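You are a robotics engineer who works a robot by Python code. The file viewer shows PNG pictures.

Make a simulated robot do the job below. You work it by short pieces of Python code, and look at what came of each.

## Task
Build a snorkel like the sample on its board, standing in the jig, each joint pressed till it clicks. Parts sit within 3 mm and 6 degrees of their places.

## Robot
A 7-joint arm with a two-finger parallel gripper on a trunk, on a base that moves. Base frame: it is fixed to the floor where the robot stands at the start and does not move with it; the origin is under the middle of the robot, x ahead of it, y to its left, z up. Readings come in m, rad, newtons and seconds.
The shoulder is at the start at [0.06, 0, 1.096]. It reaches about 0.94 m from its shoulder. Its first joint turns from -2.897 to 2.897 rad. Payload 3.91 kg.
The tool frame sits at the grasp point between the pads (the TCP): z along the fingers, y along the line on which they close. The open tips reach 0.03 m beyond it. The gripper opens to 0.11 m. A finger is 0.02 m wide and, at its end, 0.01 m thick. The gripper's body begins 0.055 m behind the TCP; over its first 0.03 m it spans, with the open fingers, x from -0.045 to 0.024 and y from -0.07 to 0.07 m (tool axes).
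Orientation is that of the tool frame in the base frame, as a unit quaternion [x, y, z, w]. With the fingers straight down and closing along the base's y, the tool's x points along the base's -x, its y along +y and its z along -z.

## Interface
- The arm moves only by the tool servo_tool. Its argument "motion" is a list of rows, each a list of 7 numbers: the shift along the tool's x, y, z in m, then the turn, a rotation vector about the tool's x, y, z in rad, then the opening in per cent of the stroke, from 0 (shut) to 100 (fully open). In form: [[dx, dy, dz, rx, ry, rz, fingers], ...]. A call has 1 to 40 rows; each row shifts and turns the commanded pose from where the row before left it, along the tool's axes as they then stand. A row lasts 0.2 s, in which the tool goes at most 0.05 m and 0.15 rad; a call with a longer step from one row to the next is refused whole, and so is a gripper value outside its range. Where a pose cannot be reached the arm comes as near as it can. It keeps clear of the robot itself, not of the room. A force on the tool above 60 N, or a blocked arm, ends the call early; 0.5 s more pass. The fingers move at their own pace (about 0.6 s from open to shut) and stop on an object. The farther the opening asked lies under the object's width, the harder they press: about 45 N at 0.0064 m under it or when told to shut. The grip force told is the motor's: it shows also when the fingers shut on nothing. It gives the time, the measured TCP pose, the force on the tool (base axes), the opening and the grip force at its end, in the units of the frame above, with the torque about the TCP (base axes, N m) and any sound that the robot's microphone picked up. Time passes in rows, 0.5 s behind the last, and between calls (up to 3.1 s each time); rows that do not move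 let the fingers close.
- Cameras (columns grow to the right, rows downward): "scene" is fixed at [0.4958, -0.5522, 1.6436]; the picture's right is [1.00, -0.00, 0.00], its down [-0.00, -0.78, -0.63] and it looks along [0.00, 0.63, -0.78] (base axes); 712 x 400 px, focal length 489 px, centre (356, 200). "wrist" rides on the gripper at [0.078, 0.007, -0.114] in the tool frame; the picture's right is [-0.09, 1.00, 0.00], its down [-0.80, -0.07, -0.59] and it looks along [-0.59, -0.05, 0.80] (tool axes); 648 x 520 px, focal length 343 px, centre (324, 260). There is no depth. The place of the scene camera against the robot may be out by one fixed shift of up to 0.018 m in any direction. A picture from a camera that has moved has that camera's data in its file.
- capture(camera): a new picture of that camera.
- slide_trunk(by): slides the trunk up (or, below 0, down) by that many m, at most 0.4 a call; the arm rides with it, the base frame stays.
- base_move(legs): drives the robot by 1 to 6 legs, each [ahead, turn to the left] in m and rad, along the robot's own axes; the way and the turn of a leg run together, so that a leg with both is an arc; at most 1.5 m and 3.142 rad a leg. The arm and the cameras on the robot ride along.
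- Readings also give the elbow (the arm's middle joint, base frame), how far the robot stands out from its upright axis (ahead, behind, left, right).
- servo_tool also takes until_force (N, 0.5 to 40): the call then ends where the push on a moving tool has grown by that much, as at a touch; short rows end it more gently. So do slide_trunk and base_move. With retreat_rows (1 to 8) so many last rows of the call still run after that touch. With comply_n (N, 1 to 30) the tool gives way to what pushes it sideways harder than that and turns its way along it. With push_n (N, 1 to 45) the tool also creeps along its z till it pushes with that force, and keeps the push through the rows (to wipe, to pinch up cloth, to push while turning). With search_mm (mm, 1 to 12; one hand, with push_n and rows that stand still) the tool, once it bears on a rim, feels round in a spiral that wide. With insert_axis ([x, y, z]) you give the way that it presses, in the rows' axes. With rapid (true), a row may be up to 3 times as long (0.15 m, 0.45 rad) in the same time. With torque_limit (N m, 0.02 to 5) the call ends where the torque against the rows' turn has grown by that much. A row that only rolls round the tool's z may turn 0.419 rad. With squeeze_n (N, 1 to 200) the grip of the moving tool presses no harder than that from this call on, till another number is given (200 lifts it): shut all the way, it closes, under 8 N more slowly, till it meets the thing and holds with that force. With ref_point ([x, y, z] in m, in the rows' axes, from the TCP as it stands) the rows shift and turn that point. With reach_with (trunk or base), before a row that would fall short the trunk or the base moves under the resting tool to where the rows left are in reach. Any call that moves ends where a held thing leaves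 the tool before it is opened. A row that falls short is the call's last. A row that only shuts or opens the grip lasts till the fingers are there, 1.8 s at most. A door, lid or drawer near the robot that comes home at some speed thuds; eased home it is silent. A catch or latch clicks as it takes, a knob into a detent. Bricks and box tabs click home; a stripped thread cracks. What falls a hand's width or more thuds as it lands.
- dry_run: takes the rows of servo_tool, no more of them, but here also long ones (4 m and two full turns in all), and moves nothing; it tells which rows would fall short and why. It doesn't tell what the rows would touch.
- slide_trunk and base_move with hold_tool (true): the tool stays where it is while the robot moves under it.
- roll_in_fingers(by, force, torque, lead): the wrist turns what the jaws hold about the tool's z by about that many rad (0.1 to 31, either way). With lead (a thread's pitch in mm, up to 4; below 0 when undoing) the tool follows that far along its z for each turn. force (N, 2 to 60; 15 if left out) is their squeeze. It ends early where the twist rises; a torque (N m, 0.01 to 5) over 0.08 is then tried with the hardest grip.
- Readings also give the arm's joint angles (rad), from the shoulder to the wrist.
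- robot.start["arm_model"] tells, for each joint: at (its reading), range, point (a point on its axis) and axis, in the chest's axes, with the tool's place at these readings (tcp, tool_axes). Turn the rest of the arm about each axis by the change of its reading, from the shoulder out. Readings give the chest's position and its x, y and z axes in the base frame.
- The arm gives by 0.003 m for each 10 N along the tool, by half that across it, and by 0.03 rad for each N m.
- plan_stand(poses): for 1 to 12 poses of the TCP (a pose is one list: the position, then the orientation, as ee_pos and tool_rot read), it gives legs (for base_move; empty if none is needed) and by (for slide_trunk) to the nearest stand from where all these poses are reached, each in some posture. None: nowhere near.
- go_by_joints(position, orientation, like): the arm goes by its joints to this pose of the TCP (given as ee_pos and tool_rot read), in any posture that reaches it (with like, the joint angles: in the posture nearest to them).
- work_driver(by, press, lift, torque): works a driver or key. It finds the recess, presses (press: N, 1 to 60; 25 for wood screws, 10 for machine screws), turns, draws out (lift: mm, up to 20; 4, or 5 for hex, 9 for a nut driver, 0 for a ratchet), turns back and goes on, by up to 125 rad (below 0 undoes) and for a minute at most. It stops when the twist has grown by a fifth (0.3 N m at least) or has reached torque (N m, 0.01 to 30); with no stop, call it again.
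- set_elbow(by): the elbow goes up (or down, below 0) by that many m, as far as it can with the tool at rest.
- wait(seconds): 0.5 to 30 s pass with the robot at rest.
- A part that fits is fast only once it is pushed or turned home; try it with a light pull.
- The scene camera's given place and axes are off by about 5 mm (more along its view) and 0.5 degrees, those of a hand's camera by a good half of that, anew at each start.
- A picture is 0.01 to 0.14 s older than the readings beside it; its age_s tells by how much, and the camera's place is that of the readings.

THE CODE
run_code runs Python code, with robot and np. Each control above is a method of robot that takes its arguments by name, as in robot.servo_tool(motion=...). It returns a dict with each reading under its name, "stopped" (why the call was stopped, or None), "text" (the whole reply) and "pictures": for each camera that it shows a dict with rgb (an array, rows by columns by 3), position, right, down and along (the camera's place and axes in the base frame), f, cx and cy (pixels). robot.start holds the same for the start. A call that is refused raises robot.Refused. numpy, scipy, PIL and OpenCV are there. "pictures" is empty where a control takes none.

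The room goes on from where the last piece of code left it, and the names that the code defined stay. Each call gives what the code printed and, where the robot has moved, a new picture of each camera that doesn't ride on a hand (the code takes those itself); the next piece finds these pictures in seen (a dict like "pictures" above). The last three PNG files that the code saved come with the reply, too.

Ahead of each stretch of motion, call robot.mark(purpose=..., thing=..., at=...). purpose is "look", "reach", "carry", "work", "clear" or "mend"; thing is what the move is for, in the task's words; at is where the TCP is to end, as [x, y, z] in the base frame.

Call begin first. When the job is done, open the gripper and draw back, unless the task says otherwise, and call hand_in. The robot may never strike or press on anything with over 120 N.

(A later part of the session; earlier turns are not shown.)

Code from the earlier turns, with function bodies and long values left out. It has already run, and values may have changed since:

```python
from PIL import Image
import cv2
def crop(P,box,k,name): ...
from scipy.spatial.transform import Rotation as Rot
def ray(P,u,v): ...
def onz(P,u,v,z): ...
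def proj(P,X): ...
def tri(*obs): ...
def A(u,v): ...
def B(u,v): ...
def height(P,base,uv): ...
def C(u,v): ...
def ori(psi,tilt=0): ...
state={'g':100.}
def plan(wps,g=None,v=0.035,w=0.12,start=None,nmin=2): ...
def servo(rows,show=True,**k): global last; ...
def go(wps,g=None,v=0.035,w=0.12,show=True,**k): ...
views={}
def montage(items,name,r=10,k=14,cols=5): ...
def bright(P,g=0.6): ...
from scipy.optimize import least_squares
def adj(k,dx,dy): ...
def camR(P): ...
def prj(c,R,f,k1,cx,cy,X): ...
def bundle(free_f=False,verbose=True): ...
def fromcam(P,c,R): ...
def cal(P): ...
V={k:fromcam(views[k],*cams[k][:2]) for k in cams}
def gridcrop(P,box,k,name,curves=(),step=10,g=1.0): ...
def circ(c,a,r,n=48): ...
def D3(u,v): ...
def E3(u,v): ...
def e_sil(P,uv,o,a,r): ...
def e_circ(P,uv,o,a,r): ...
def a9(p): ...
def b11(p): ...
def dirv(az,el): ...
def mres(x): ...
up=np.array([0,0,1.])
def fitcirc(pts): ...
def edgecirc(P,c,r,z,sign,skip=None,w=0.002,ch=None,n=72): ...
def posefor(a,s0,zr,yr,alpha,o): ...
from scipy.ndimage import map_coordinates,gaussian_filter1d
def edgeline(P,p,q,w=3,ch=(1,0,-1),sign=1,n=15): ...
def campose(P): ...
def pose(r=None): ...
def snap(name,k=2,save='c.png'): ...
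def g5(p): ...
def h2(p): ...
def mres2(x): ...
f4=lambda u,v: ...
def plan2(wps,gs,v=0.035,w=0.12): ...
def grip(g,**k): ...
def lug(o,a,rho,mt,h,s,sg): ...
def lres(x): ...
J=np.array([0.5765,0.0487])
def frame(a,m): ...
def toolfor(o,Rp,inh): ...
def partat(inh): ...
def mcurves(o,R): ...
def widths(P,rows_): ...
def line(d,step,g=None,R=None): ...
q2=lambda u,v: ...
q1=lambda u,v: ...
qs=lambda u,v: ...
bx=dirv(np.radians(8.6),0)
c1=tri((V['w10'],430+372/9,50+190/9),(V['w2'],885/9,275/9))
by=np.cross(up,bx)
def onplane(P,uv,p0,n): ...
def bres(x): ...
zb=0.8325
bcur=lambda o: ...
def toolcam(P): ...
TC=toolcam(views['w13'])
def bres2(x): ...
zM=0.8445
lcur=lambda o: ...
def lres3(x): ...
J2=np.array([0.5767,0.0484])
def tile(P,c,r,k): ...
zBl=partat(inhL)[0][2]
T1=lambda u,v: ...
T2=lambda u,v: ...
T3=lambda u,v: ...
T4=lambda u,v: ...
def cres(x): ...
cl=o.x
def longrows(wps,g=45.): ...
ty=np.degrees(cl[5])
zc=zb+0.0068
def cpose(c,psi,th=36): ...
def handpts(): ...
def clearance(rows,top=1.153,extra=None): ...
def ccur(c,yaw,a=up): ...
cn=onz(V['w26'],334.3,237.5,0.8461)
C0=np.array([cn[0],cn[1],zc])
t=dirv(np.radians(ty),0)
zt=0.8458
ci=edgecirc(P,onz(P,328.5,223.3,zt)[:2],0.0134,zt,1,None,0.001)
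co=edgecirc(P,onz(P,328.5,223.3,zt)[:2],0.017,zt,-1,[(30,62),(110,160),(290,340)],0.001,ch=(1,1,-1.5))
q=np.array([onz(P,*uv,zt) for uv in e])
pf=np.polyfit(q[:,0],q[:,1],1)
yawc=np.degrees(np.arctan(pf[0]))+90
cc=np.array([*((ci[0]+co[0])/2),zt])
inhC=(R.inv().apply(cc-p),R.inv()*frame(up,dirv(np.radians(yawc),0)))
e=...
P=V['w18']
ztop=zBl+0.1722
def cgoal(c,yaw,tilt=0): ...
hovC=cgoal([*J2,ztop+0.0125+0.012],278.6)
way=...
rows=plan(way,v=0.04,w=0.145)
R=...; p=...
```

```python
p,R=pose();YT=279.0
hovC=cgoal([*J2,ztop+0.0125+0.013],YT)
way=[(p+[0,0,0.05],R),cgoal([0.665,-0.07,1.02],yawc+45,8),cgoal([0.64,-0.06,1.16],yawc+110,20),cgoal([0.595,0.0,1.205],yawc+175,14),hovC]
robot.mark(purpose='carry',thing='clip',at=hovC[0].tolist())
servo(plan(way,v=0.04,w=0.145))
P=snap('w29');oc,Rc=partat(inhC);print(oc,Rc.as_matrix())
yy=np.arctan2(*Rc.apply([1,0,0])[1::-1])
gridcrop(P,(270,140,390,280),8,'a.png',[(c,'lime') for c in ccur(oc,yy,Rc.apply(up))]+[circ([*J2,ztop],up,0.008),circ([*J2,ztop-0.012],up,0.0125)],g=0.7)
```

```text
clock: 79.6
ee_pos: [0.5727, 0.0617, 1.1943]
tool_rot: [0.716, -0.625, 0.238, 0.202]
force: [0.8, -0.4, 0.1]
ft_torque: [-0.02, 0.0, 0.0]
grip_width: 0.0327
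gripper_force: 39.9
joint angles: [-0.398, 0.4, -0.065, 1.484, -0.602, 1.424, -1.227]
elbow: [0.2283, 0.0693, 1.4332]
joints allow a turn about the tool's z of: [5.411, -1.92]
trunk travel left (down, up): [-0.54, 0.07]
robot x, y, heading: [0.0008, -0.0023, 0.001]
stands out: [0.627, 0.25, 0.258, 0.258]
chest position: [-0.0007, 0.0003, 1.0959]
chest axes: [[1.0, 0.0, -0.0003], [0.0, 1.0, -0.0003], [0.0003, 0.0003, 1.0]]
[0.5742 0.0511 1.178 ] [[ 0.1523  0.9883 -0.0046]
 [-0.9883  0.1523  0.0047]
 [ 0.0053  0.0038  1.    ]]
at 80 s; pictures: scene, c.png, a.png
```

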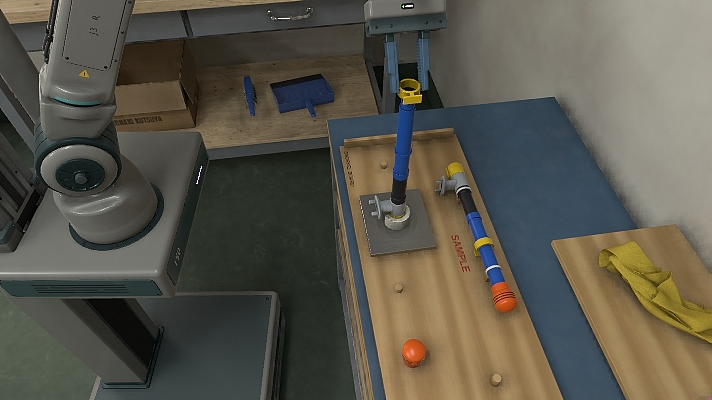

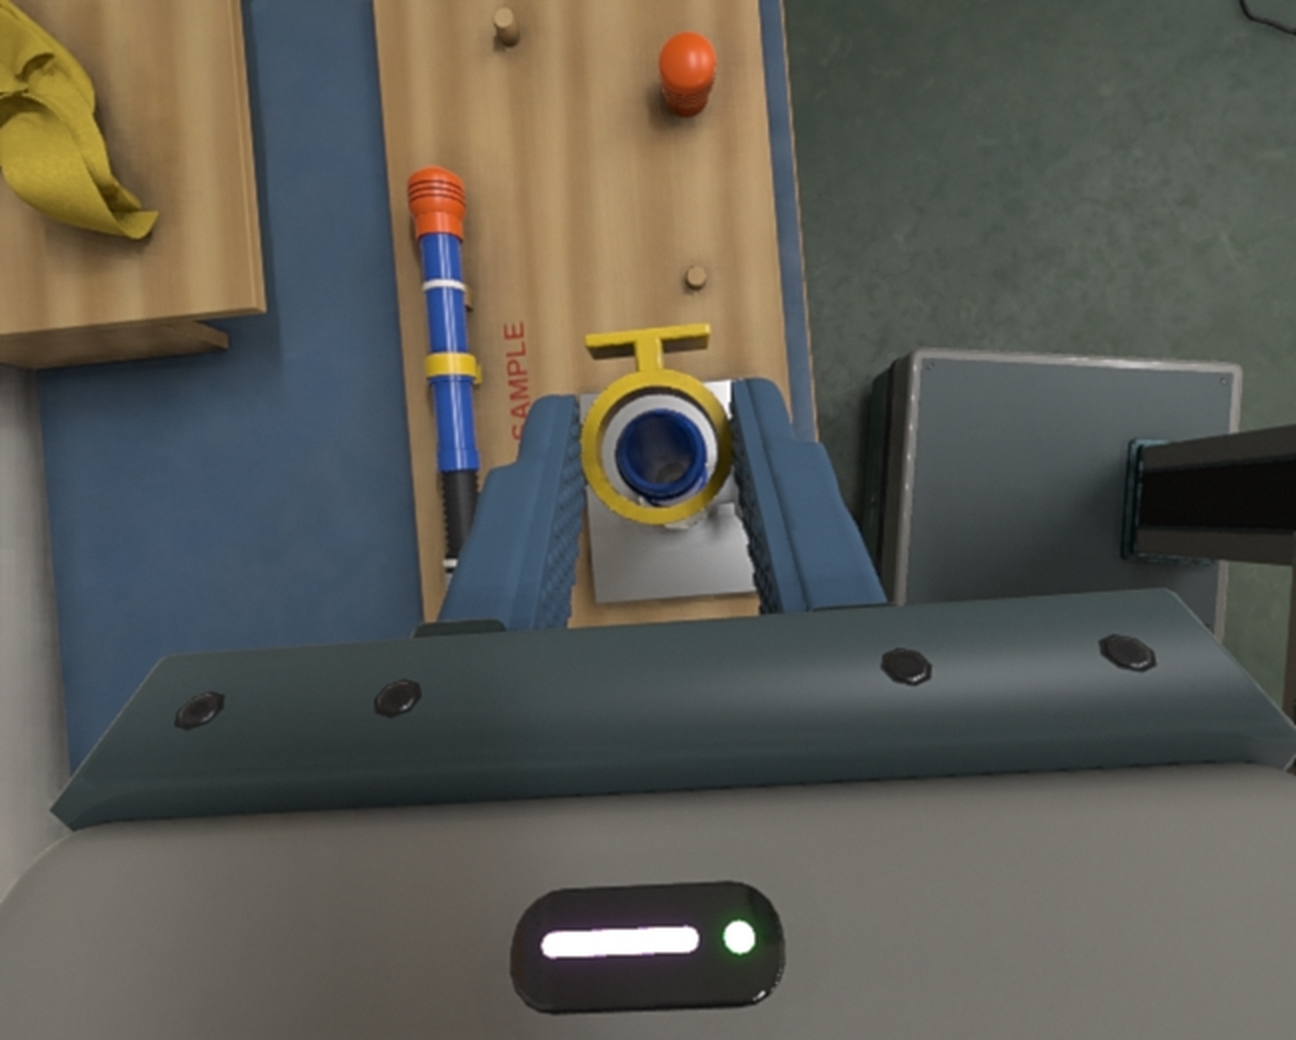

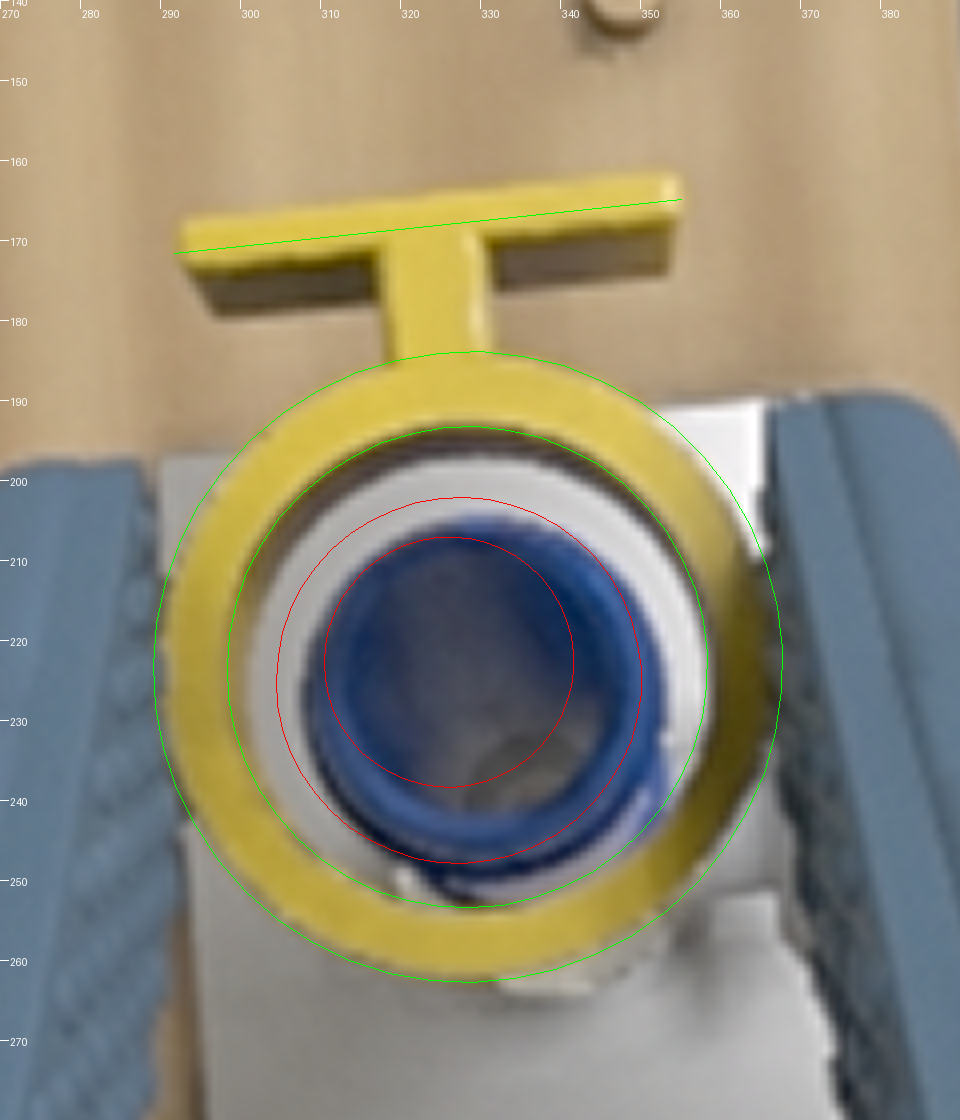

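```python
P=V['w29'];zs=ztop-0.012
c0=onz(P,330.6,227.2,zs);cs=edgecirc(P,c0[:2],0.0125,zs,1,[(60,215)],0.0012);print(c0,cs)
cb=onz(P,270+(345+628)/16,140+(545+815)/16,ztop);print('bore',cb,'clip',oc)
T=np.array([*c0[:2]]);d=T-oc[:2];print(d)
p,R=pose()
robot.mark(purpose='work',thing='clip',at=(p+[d[0],d[1],zBl+0.0656+0.013-oc[2]]).tolist())
r=go([cgoal([*T,oc[2]-0.009],YT),cgoal([*T,ztop-0.016],YT)],v=0.005,until_force=4)
P=snap('w30');oc,Rc=partat(inhC);print(oc,Rc.as_matrix())
yy=np.arctan2(*Rc.apply([1,0,0])[1::-1])
gridcrop(P,(270,140,390,280),8,'a.png',[(c,'lime') for c in ccur(oc,yy,Rc.apply(up))]+[circ([*T,ztop],up,0.008),circ([*T,ztop-0.012],up,0.0125)],g=0.7)
```

```text
[0.5748 0.0495 1.1411] (array([0.5749, 0.0496]), np.float64(0.012492214663726754), np.float64(0.0001509890690610926))
bore [0.5742 0.0494 1.1531] clip [0.5742 0.0511 1.178 ]
[ 0.0006 -0.0017]
clock: 82.2
ee_pos: [0.5737, 0.0595, 1.1531]
tool_rot: [0.72, -0.622, 0.235, 0.2]
force: [0.5, -0.4, -0.5]
ft_torque: [0.0, 0.04, 0.0]
grip_width: 0.0327
gripper_force: 39.8
joint angles: [-0.391, 0.426, -0.063, 1.562, -0.609, 1.333, -1.18]
elbow: [0.2405, 0.0709, 1.4257]
joints allow a turn about the tool's z of: [5.411, -1.92]
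trunk travel left (down, up): [-0.54, 0.07]
robot x, y, heading: [0.0008, -0.0023, 0.001]
stands out: [0.627, 0.25, 0.258, 0.258]
chest position: [-0.0009, 0.0002, 1.0959]
chest axes: [[1.0, 0.0, -0.0001], [0.0, 1.0, -0.0001], [0.0001, 0.0001, 1.0]]
[0.5754 0.048  1.1364] [[ 0.1607  0.987   0.0005]
 [-0.987   0.1607 -0.0021]
 [-0.0022 -0.0001  1.    ]]
at 82 s; pictures: scene, c.png, a.png
```

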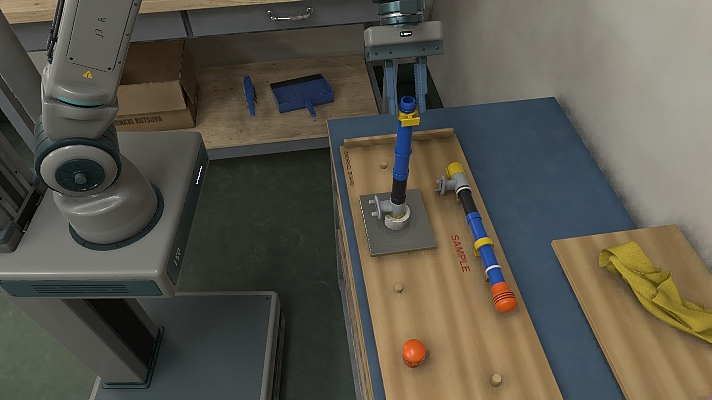

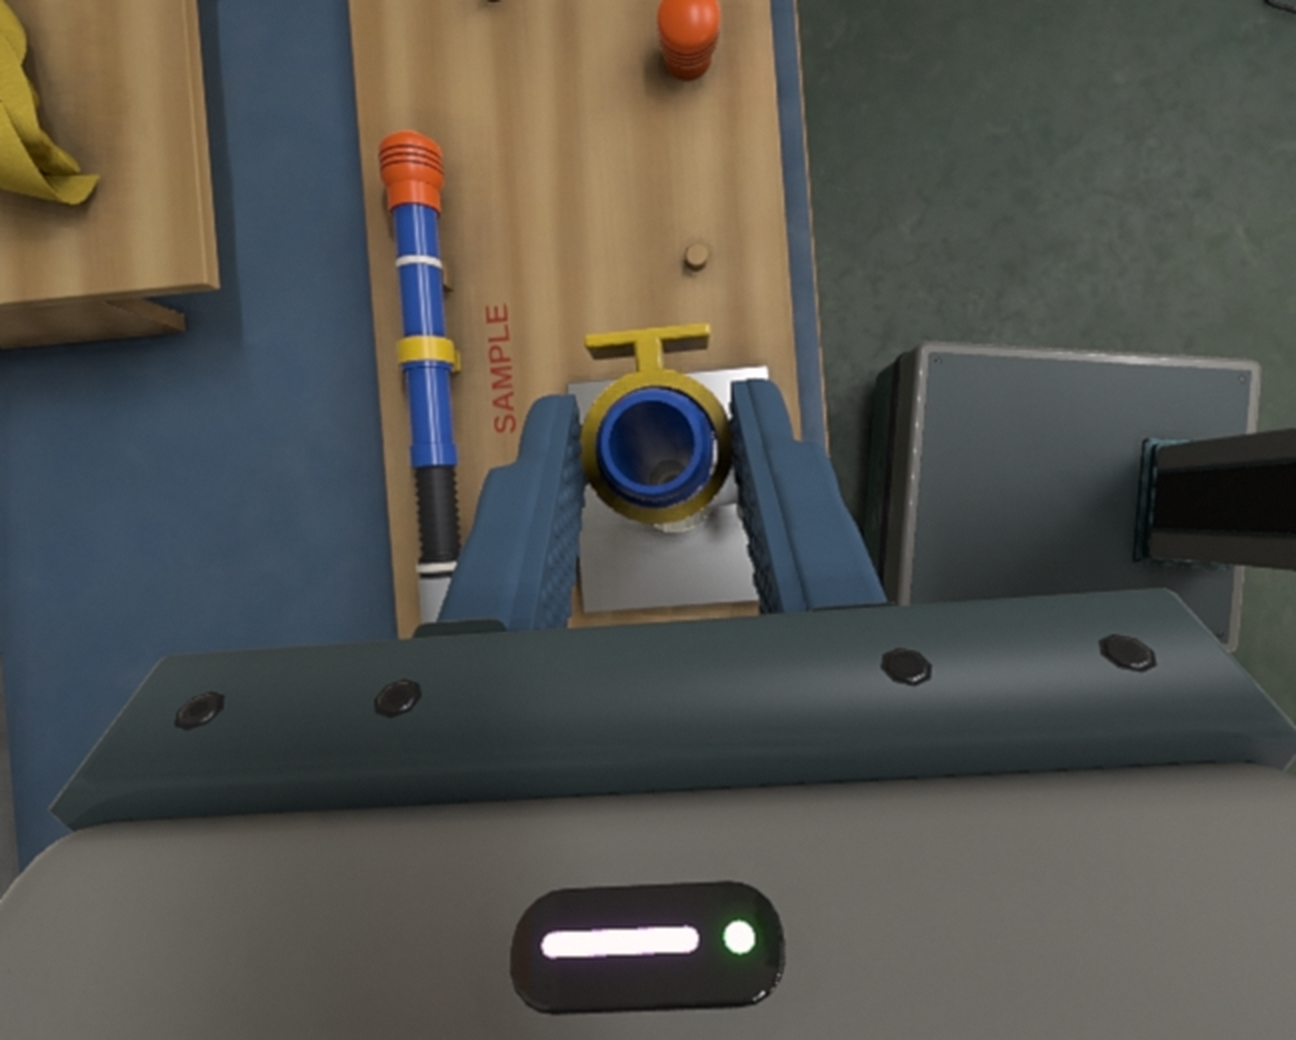

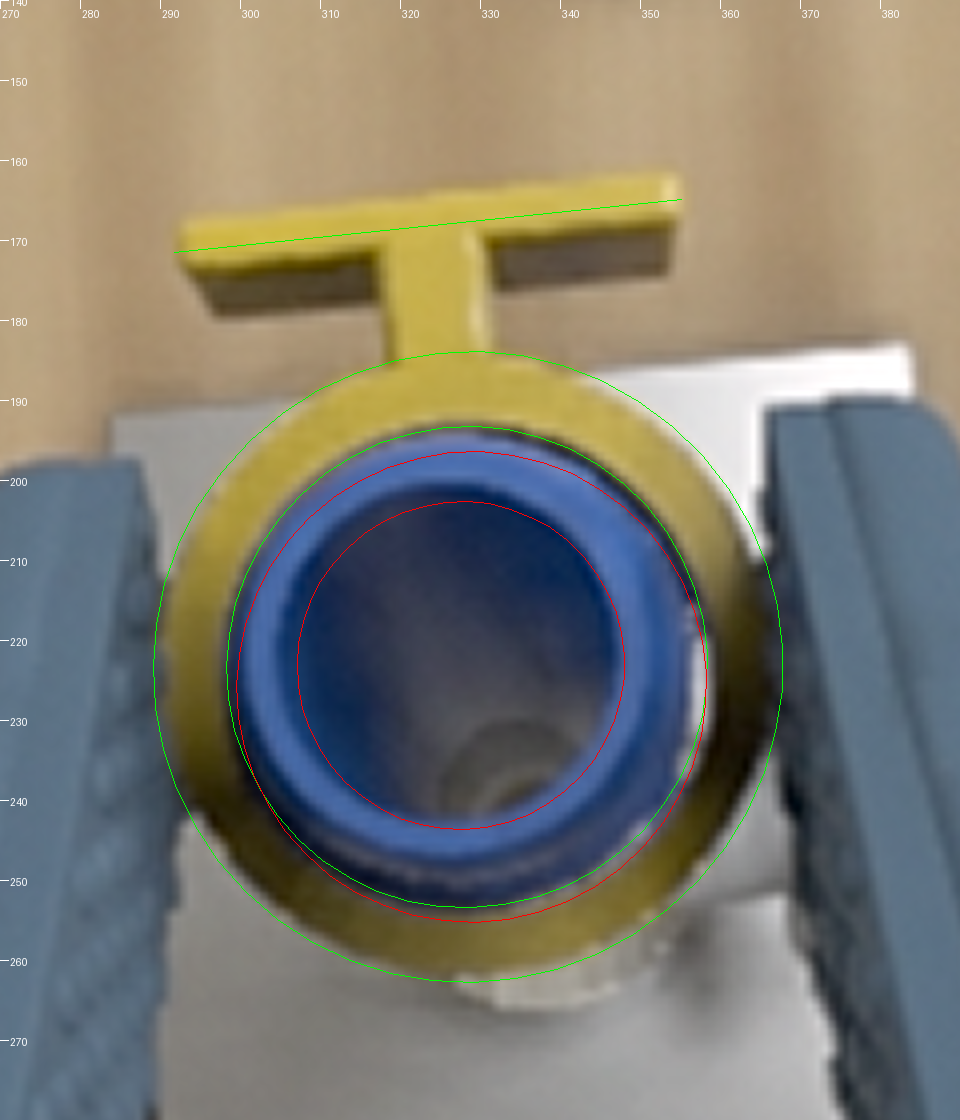

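```python
zseat=zBl+0.0656+0.0130;print(zseat)
r=servo(line([0.0006,0.0002,zseat+0.006-oc[2]],0.005),until_force=5)
snap('w31',save=None);print(partat(inhC)[0])
if not r['stopped']:
    r=servo(line([0,0,-0.014],0.00175),until_force=14)
P=snap('w32');oc,Rc=partat(inhC);print(oc,oc[2]-zseat,np.degrees(np.arctan2(*Rc.apply([1,0,0])[1::-1]))%360)
Sx=cal(robot.capture(camera='scene')['pictures']['scene']);V['s32']=Sx
gridcrop(Sx,(360,60,450,240),6,'b.png',g=0.8)
```

```text
1.0594890150979057
clock: 85.7
ee_pos: [0.5736, 0.0612, 1.0826]
tool_rot: [0.72, -0.622, 0.235, 0.2]
force: [0.7, 0.5, -0.6]
ft_torque: [0.0, 0.01, -0.01]
grip_width: 0.0327
gripper_force: 40.1
joint angles: [-0.396, 0.497, -0.065, 1.662, -0.635, 1.196, -1.075]
elbow: [0.2593, 0.0811, 1.4138]
joints allow a turn about the tool's z of: [5.411, -2.094]
trunk travel left (down, up): [-0.54, 0.07]
robot x, y, heading: [0.0008, -0.0023, 0.001]
stands out: [0.626, 0.25, 0.258, 0.258]
chest position: [-0.0009, 0.0002, 1.0959]
chest axes: [[1.0, 0.0, -0.0001], [0.0, 1.0, -0.0002], [0.0001, 0.0002, 1.0]]
[0.575  0.0499 1.0655]
clock: 88.2
ee_pos: [0.5738, 0.0606, 1.0748]
tool_rot: [0.719, -0.622, 0.238, 0.201]
force: [-0.2, -1.7, 3.5]
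ft_torque: [0.02, 0.04, -0.02]
grip_width: 0.0327
gripper_force: 39.5
joint angles: [-0.4, 0.511, -0.066, 1.669, -0.644, 1.182, -1.058]
elbow: [0.2633, 0.0811, 1.4084]
joints allow a turn about the tool's z of: [5.411, -2.094]
trunk travel left (down, up): [-0.541, 0.069]
robot x, y, heading: [0.0008, -0.0023, 0.001]
stands out: [0.627, 0.25, 0.258, 0.258]
chest position: [-0.0012, 0.0002, 1.0958]
chest axes: [[1.0, 0.0, 0.0002], [0.0, 1.0, -0.0001], [-0.0002, 0.0001, 1.0]]
stopped in row 8: the force on the tool changed by as much as was asked; the commanded pose now lies on the row's line, as far along as the tool got
[0.5754 0.0499 1.0579] -0.0015678625586761363 279.2368049809303
at 88 s; pictures: scene, c.png, b.png
```

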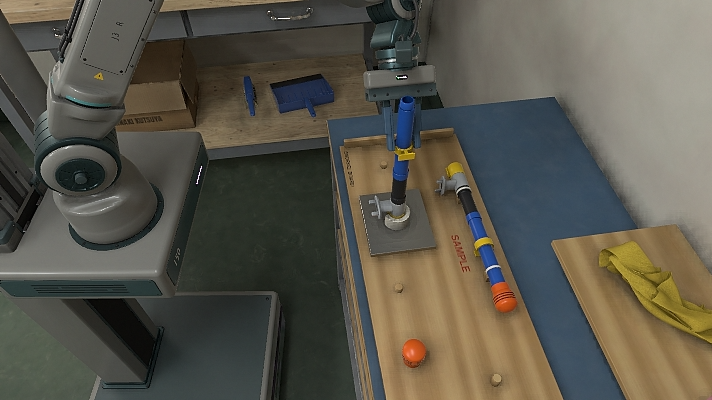

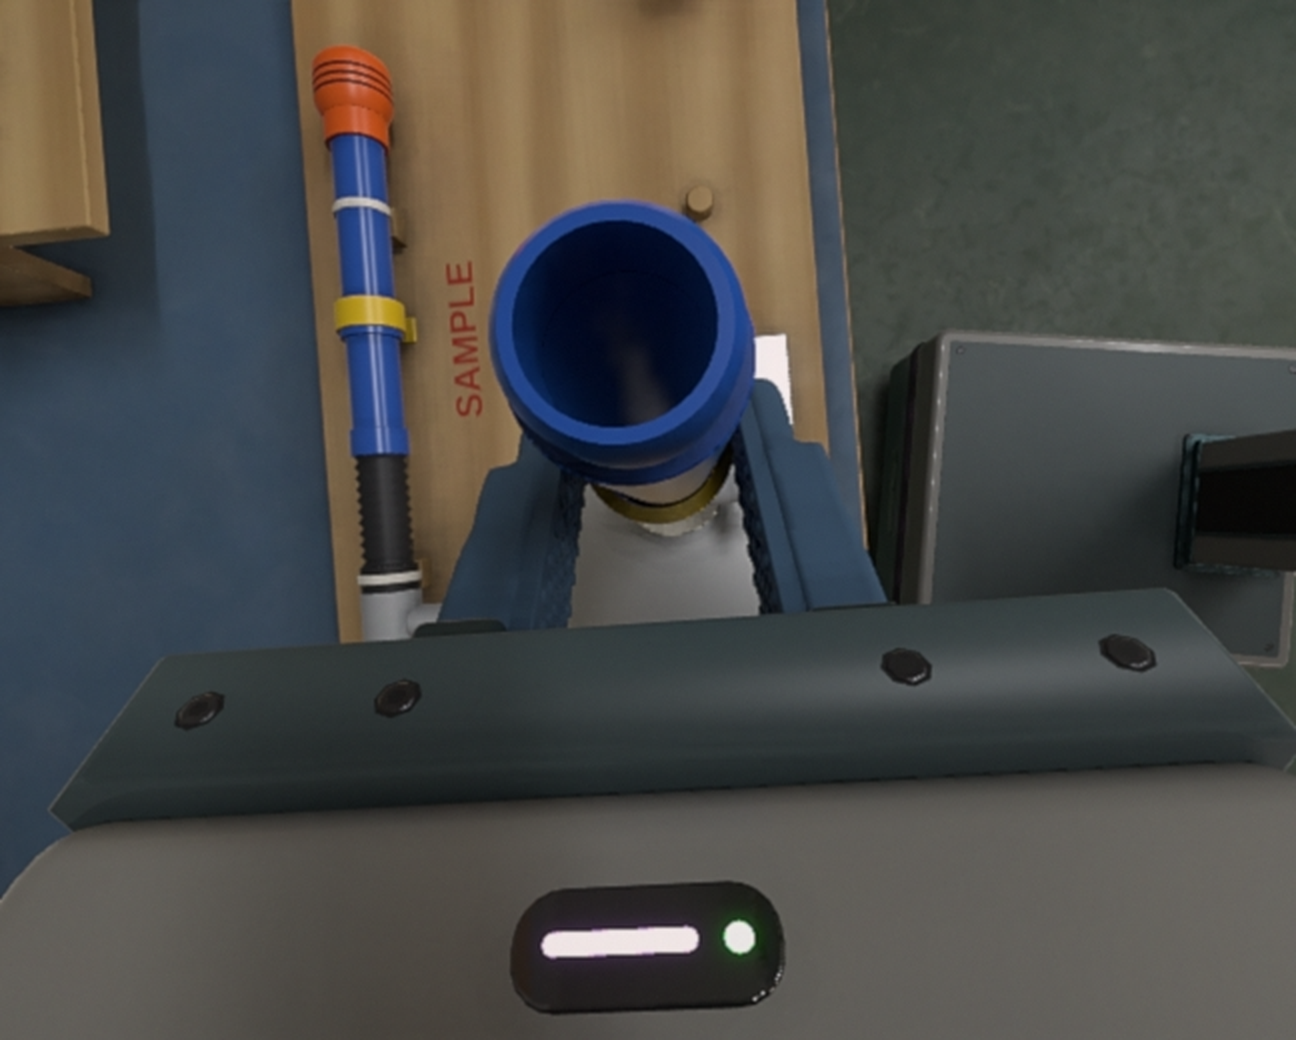

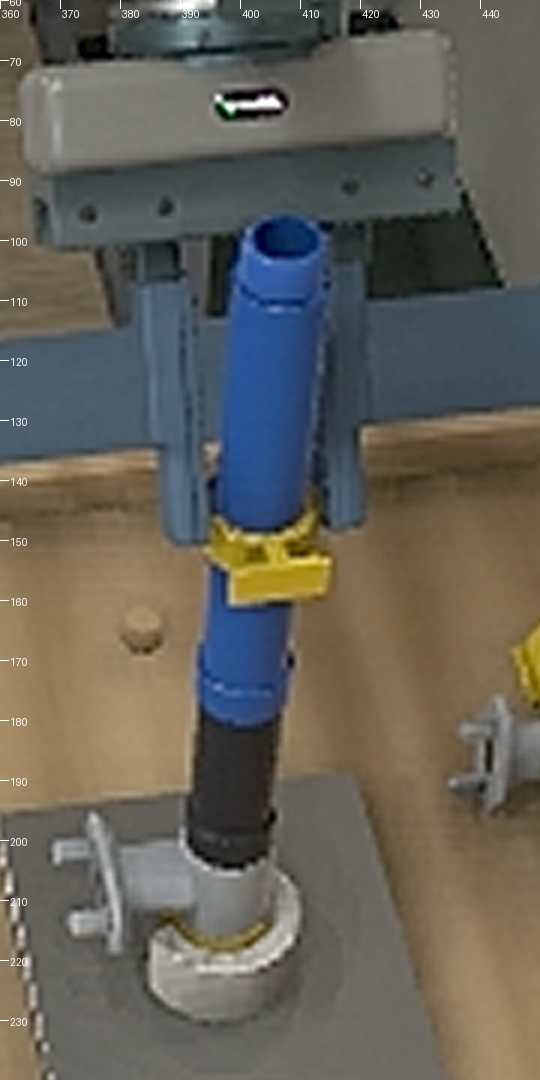

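```python
r=servo(line([0,0,-0.012],0.0012),until_force=26)
P=snap('w33',save=None);oc,Rc=partat(inhC);print(oc,oc[2]-zseat)
a=bright(V['w32'],0.7)['rgb'];b=bright(V['w33'],0.7)['rgb']
Image.fromarray(np.concatenate([a[90:290,235:395],b[90:290,235:395]],1)).resize((320*4,200*4),Image.BICUBIC).save('a.png')
```

```text
clock: 90.6
ee_pos: [0.5736, 0.0606, 1.0745]
tool_rot: [0.718, -0.622, 0.24, 0.201]
force: [-1.3, 0.8, 27.5]
ft_torque: [-0.29, 0.14, -0.01]
grip_width: 0.0327
gripper_force: 40.3
joint angles: [-0.4, 0.515, -0.066, 1.667, -0.646, 1.178, -1.052]
elbow: [0.2617, 0.0837, 1.407]
joints allow a turn about the tool's z of: [5.411, -2.094]
trunk travel left (down, up): [-0.541, 0.069]
robot x, y, heading: [0.0008, -0.0023, 0.001]
stands out: [0.626, 0.25, 0.258, 0.258]
chest position: [-0.0025, 0.0001, 1.0954]
chest axes: [[1.0, 0.0001, 0.0019], [-0.0001, 1.0, 0.0], [-0.0019, 0.0, 1.0]]
[0.5755 0.0495 1.0578] -0.0017104296273198205
at 91 s; pictures: scene, a.png
```

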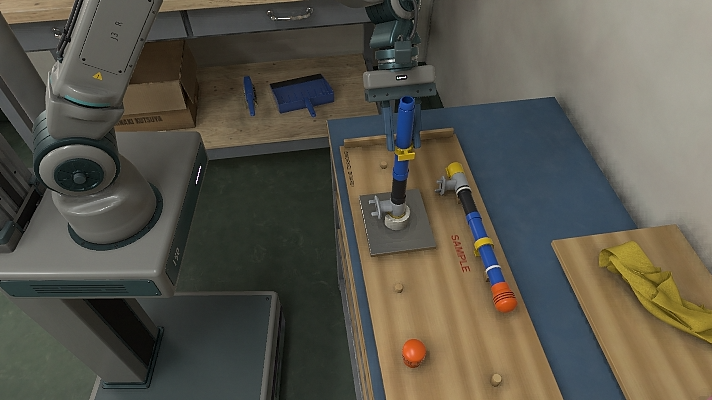

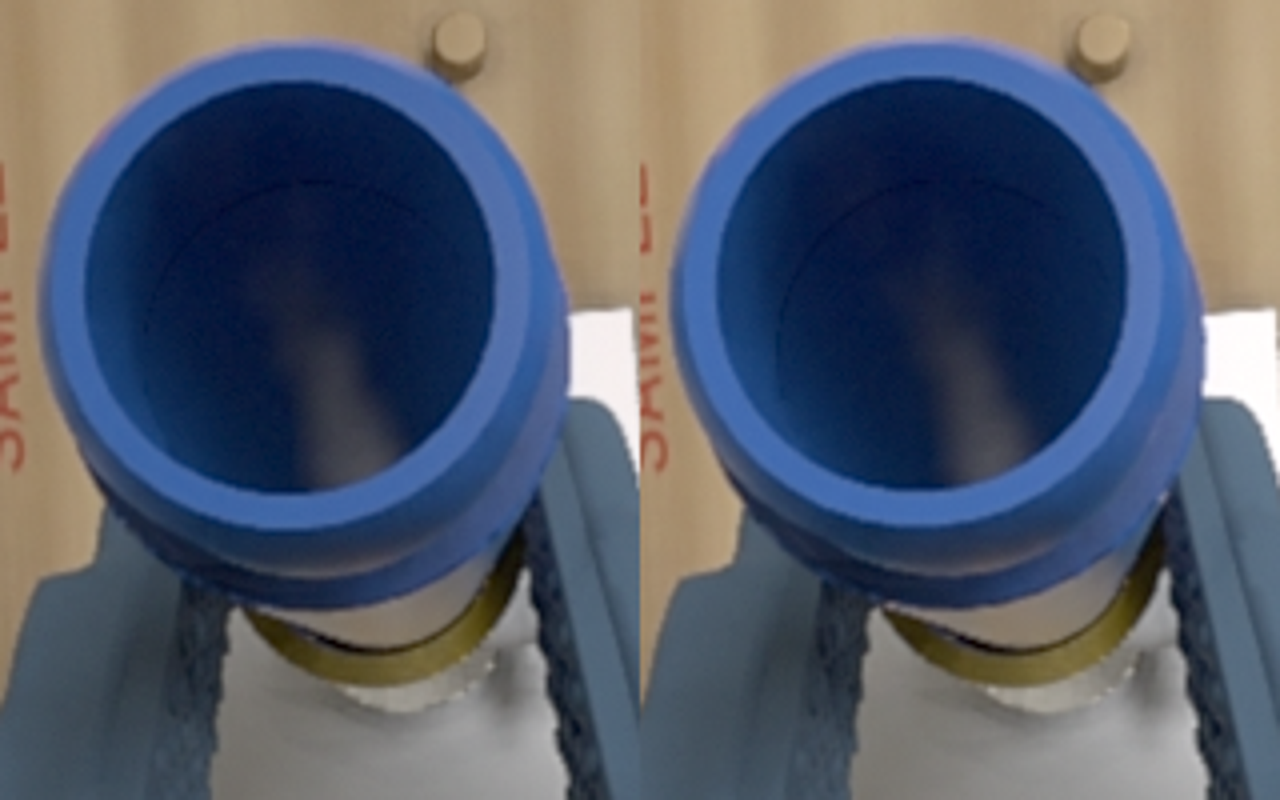

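```python
r=servo(line([0,0,0.0155],0.003))
P=snap('w34',save=None);oc,Rc=partat(inhC);print(oc,oc[2]-zseat)
a=bright(V['w32'],0.7)['rgb'];b=bright(V['w34'],0.7)['rgb']
Image.fromarray(np.concatenate([a[90:290,235:395],b[90:290,235:395]],1)).resize((320*4,200*4),Image.BICUBIC).save('a.png')
gridcrop(V['w26'],(320,40,430,150),10,'b.png',g=0.7)
```

```text
clock: 92.1
ee_pos: [0.5738, 0.0585, 1.0784]
tool_rot: [0.719, -0.623, 0.235, 0.199]
force: [1.4, -0.2, 0.1]
ft_torque: [0.01, -0.01, -0.02]
grip_width: 0.0327
gripper_force: 39.8
joint angles: [-0.391, 0.504, -0.065, 1.667, -0.637, 1.18, -1.068]
elbow: [0.2611, 0.0793, 1.4089]
joints allow a turn about the tool's z of: [5.411, -2.094]
trunk travel left (down, up): [-0.541, 0.069]
robot x, y, heading: [0.0008, -0.0023, 0.001]
stands out: [0.627, 0.25, 0.258, 0.258]
chest position: [-0.0004, 0.0004, 1.0946]
chest axes: [[1.0, -0.0001, 0.0], [0.0001, 1.0, 0.0], [0.0, 0.0, 1.0]]
[0.5761 0.0471 1.0614] 0.0019169720365193044
at 92 s; pictures: scene, a.png, b.png
```

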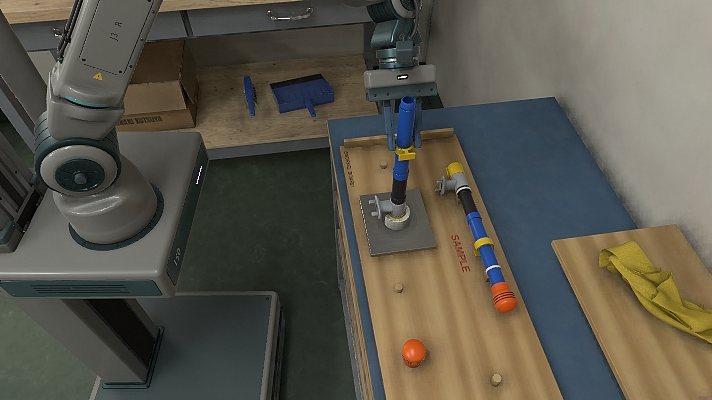

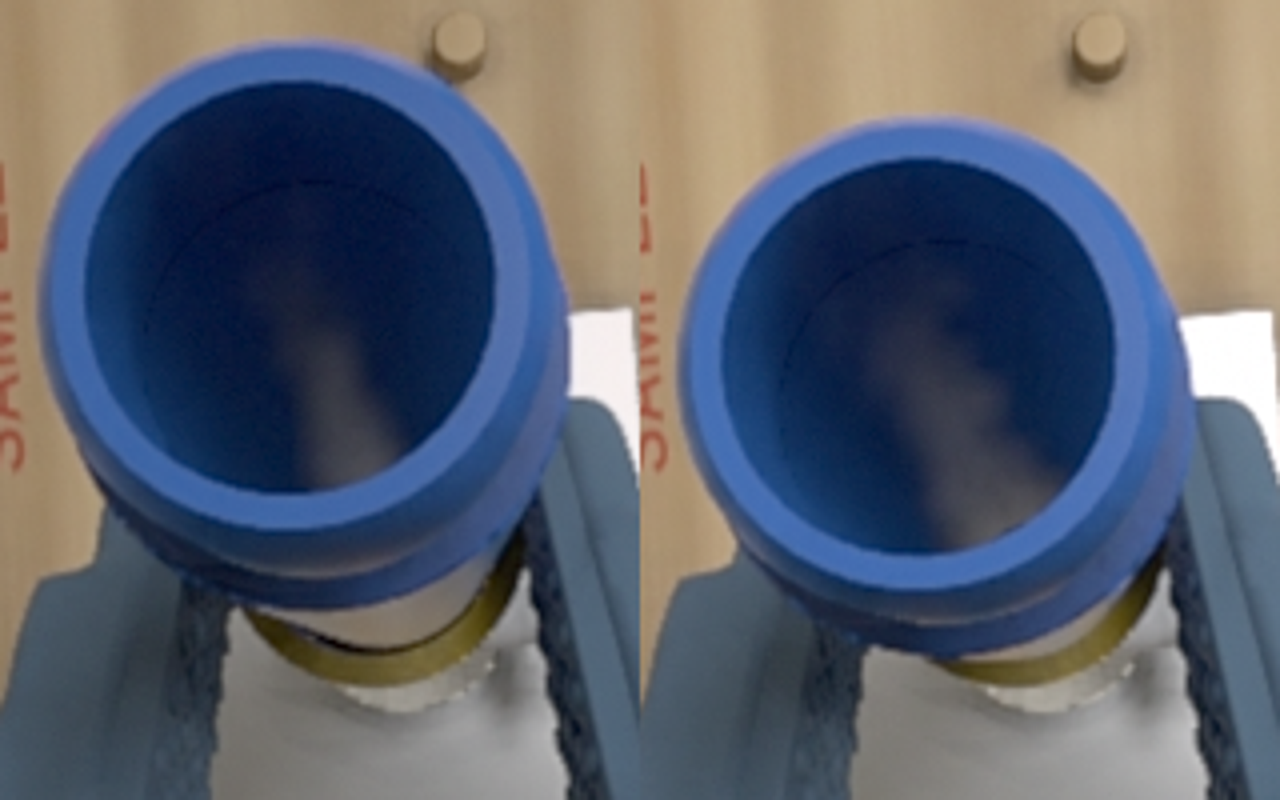

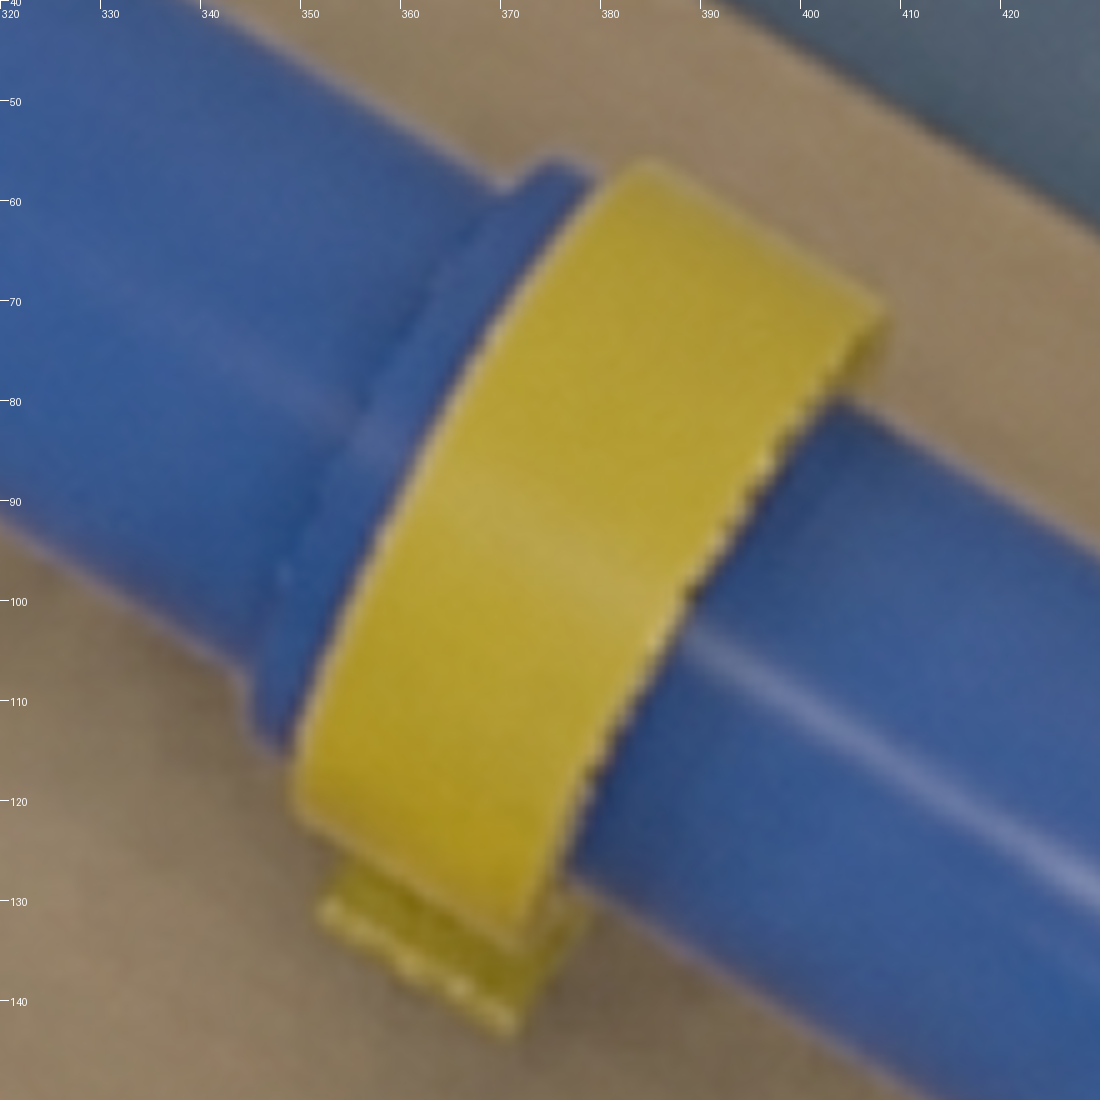

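```python
def boretool(k,uv,rpx):
    P=V[k];g=P['rgb'].astype(np.float32)[:,:,2];pts=[]
    for t in np.radians(np.arange(0,360,6)):
        rr=np.linspace(rpx*0.9,rpx*1.1,61);u=uv[0]+rr*np.cos(t);v=uv[1]+rr*np.sin(t);val=map_coordinates(g,[v-.5,u-.5],order=3);i=gaussian_filter1d(val,2,order=1).argmax();pts.append((u[i],v[i]))
    return np.array(pts)
a_t=inhC[1].apply(up);res={}
for k,uv,rp in[('w30',(326,221.5),21.4),('w32',(307.5,161.7),51.2),('w33',(305.6,161),51.5),('w34',(304.6,178.8),49.2)]:
    pts=boretool(k,uv,rp)
    o=least_squares(lambda x:[e_circ(TC,p,x,a_t,0.0083) for p in pts],inhC[0]+a_t*(0.09 if k!='w30' else 0.017),x_scale=0.001,loss='soft_l1',f_scale=0.3)
    d=inhC[1].inv().apply(o.x-inhC[0]);pw,Rw=views[k]['tcp'];print(k,'tube top in clip frame',d,'world',pw+Rw.apply(o.x))
# sample: clip top face to the orange top's lower edge, collar etc.
so=np.array([c1[0][0],c1[0][1],0])+bx*0.0137;so[2]=0.8615;sa=-by
def alongs(k,uv,r):
    P=V[k];f=lambda s:[e_circ(P,uv,so+sa*s[0],sa,r)];o,dd=ray(P,*uv);q=o+dd*((so[2]+r-o[2])/dd[2]);return (q-so)@sa
for k in('w26',):
    print('clip lower',alongs(k,(362.5,85),0.017),'clip upper',alongs(k,(389,100),0.017))
cs_=[circ(so+sa*s,sa,r) for s,r in[(0,0.017),(0.012,0.017),(-0.0656,0.0142),(0.095,0.0155)]]
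gridcrop(V['w26'],(220,0,648,280),3,'a.png',cs_,g=0.7)
```

```text
w30 tube top in clip frame [-0.001   0.0003  0.0176] world [0.5755 0.049  1.154 ]
w32 tube top in clip frame [ 0.0005 -0.0009  0.0957] world [0.5743 0.0497 1.1537]
w33 tube top in clip frame [ 0.0006 -0.0006  0.0958] world [0.5743 0.0494 1.1536]
w34 tube top in clip frame [-0.0017  0.      0.0935] world [0.5757 0.0484 1.1549]
clip lower 0.0002683569776307936 clip upper 0.014258775456643946
at 92 s; pictures: a.png
```

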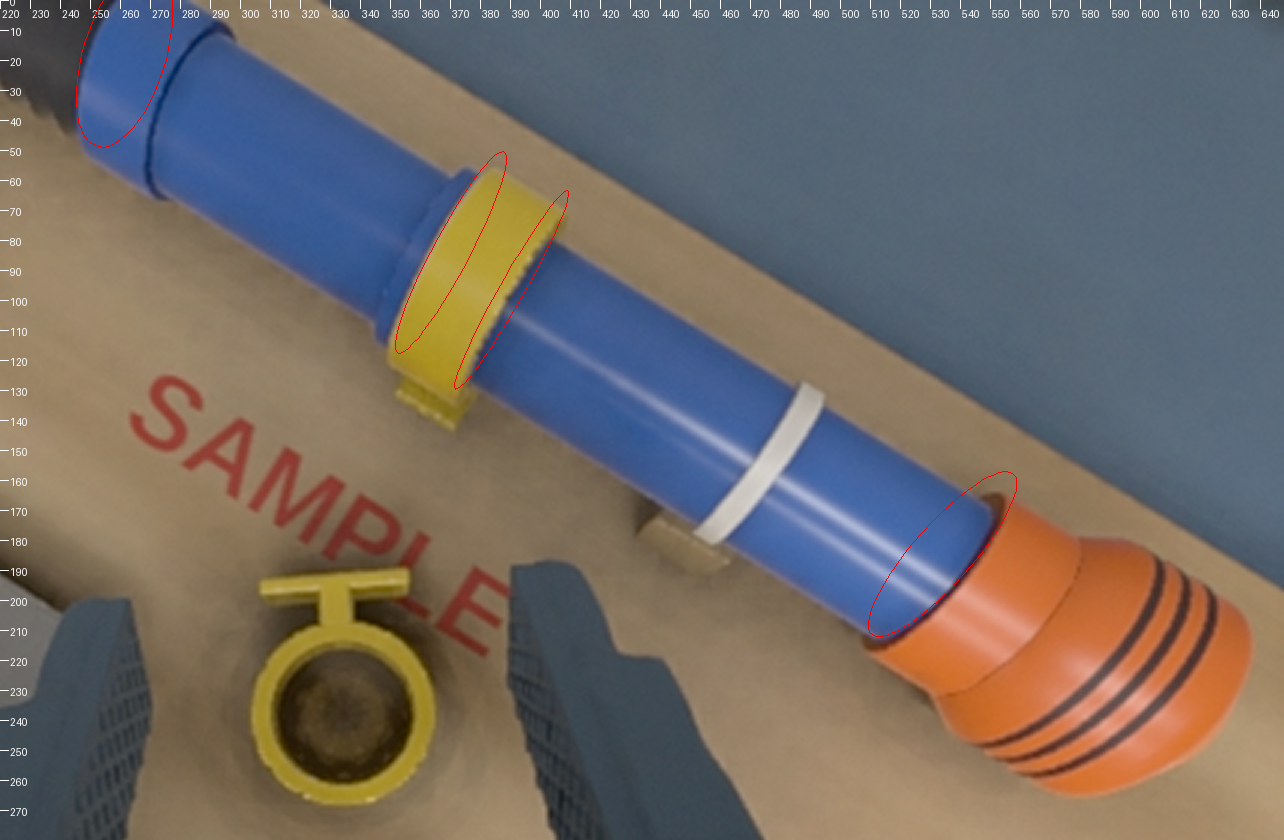

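```python
r=servo(line([-0.0003,0.0008,0.014],0.005),show=False)
r=servo(line([0,0,-0.012],0.004)+line([0,0,-0.02],0.0025),until_force=28)
P=snap('w35');oc,Rc=partat(inhC);print(oc,np.degrees(np.arctan2(*Rc.apply([1,0,0])[1::-1]))%360)
```

```text
clock: 95.8
ee_pos: [0.5741, 0.0611, 1.0748]
tool_rot: [0.718, -0.623, 0.238, 0.2]
force: [0.3, -0.5, 4.3]
ft_torque: [-0.08, -0.02, 0.01]
grip_width: 0.0327
gripper_force: 39.9
joint angles: [-0.398, 0.511, -0.063, 1.669, -0.644, 1.18, -1.054]
elbow: [0.2633, 0.0823, 1.4099]
joints allow a turn about the tool's z of: [5.411, -2.094]
trunk travel left (down, up): [-0.541, 0.069]
robot x, y, heading: [0.0008, -0.0023, 0.001]
stands out: [0.627, 0.25, 0.258, 0.258]
chest position: [-0.0007, 0.0004, 1.0943]
chest axes: [[1.0, 0.0, 0.0003], [0.0, 1.0, -0.0001], [-0.0003, 0.0001, 1.0]]
stopped in row 11: the force on the tool changed by as much as was asked; the commanded pose now lies on the row's line, as far along as the tool got
[0.5754 0.0501 1.0581] 279.1706457124212
at 96 s; pictures: scene, c.png
```

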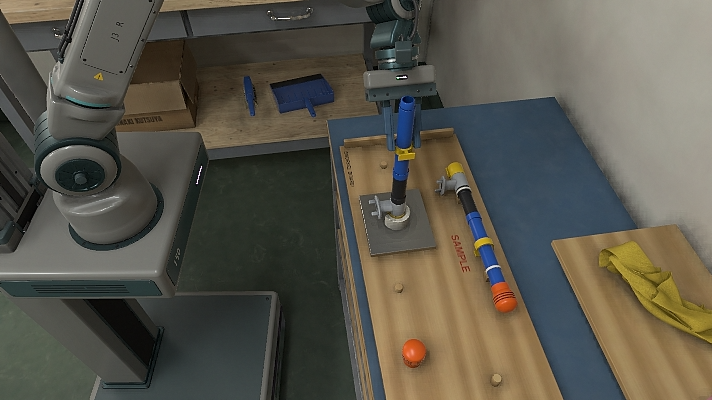

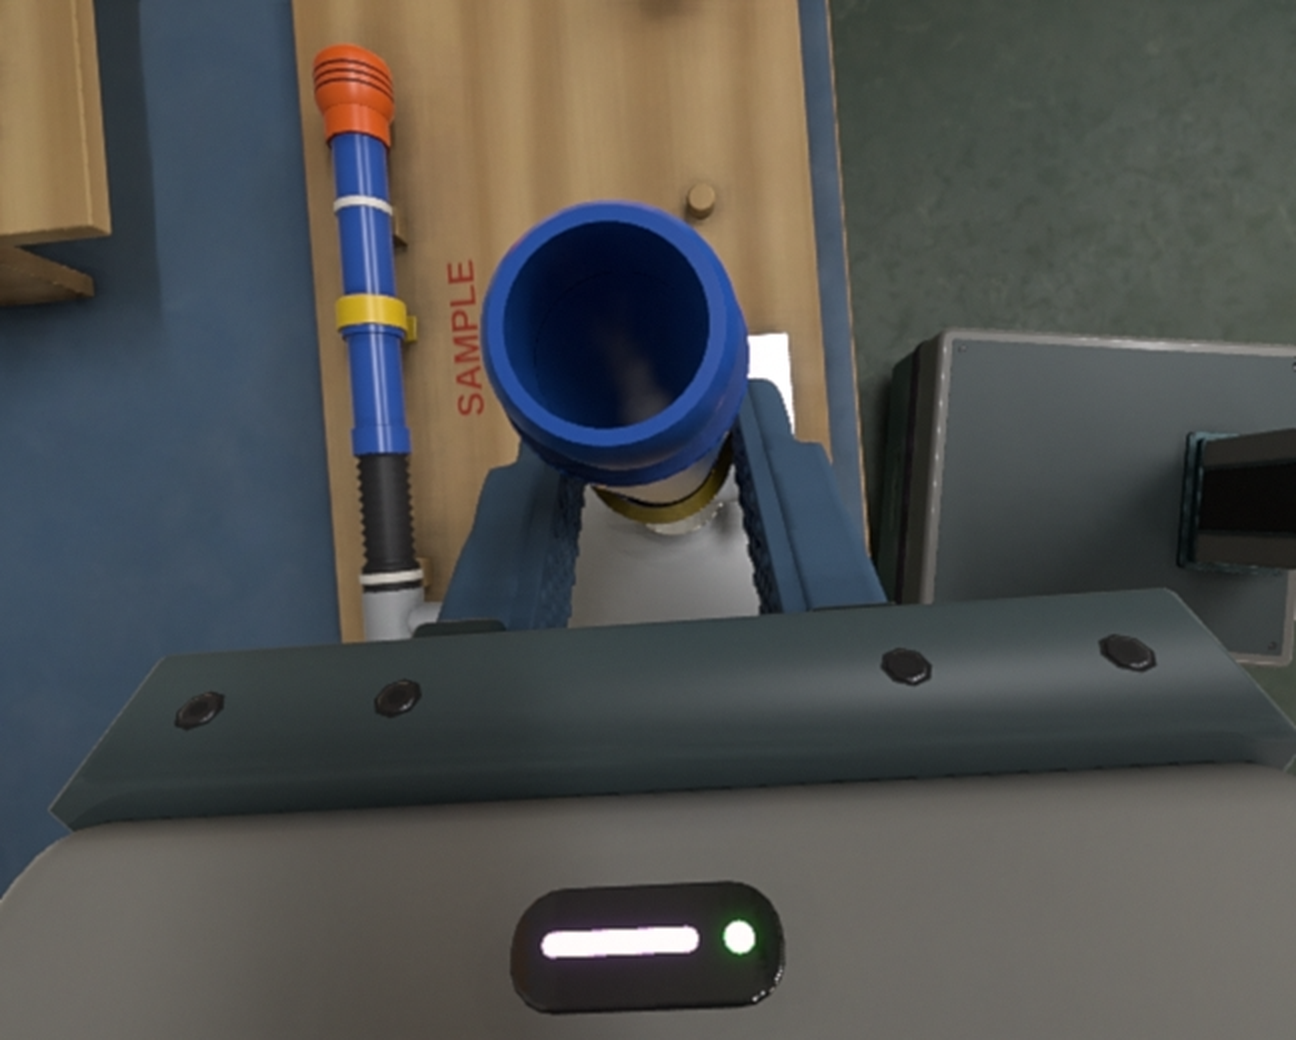

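```python
def orange_pts(k,box):
    P=V[k];im=P['rgb'].astype(np.float32);sub=im[box[1]:box[3],box[0]:box[2]]
    s=(sub[...,0]-1.9*sub[...,1])/(sub[...,0]+20);m=(s>0.0).astype(np.uint8)
    m=cv2.morphologyEx(m,cv2.MORPH_CLOSE,np.ones((5,5),np.uint8));cs,_=cv2.findContours(m,cv2.RETR_EXTERNAL,cv2.CHAIN_APPROX_NONE);c=max(cs,key=cv2.contourArea)[:,0,:]
    return c+np.array(box[:2])+0.5
OP={k:orange_pts(k,b) for k,b in[('w12',(90,145,190,240)),('w13',(0,195,145,315)),('w1',(45,12,150,100)),('w23',(25,108,105,172)),('w29',(320,8,370,68))]}
def prof(x):
    r0,h0,r1,h1,h2,H=x;t=np.linspace(0,np.pi/2,10)
    return np.r_[[[r0,0],[r0,h0/2],[r0,h0],[(r0+r1)/2,(h0+h1)/2],[r1,h1],[r1,(h1+h2)/2]],np.c_[r1*np.cos(t),h2+(H-h2)*np.sin(t)]]
def hullres(P,pts,o,pr):
    from scipy.spatial import ConvexHull
    th_=np.linspace(0,2*np.pi,48,endpoint=False);Xs=np.concatenate([np.c_[o[0]+r*np.cos(th_),o[1]+r*np.sin(th_),np.full(48,o[2]+h)] for r,h in pr]);uv=proj(P,Xs)
    D_=np.stack([np.cos(th_[::2]),np.sin(th_[::2])],1);return (uv@D_.T).max(0)-((pts@D_.T).max(0)+0.4)
def ores(x): return np.concatenate([hullres(V[k],p,[x[0],x[1],zb],prof(x[2:])) for k,p in OP.items()]+[(x[2:]-[0.0155,0.015,0.02,0.027,0.042,0.056])/0.003])
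o=least_squares(ores,[0.587,-0.238,0.0155,0.015,0.02,0.027,0.042,0.056],x_scale=0.001,loss='soft_l1');op=o.x;print(op,np.abs(o.fun).mean())
ocur=lambda c:[circ(np.array(c)+up*h,up,r) for r,h in prof(op[2:])[[0,2,4,6,10]]]
gridcrop(V['w13'],(0,190,150,320),7,'a.png',ocur([*op[:2],zb]),g=0.8)
OR=op[:2].copy();p,R=pose()
way=[(p-R.apply([0,0,0.05]),R),(np.array([0.565,0.07,1.205]),ori(270,28)),(np.array([0.565,-0.06,1.205]),ori(235,10)),(np.array([OR[0]-0.005,OR[1]+0.035,1.06]),ori(192)),(np.array([*OR,0.945]),ori(180))]
state_g=state['g'];state['g']=45.;rows=plan(way,g=60,v=0.042,w=0.14);state['g']=state_g
print(len(rows),robot.dry_run(motion=rows)['text'],clearance(rows))
```

```text
[ 0.5879 -0.2348  0.0145  0.015   0.0185  0.0265  0.0384  0.0482] 0.5838535590716079
19 every row is in reach [(0.014, 1.054), (0.018, 1.077), (0.013, 1.121), (0.017, 1.167), (0.014, 1.173), (0.018, 1.173), (0.038, 1.172), (0.055, 1.173), (0.074, 1.173), (0.09, 1.171), (0.094, 1.156), (0.096, 1.131), (0.11, 1.1), (0.135, 1.066), (0.16, 1.032), (0.178, 0.998), (0.192, 0.958), (0.198, 0.93), (0.201, 0.915)]
at 96 s; pictures: scene, a.png
```

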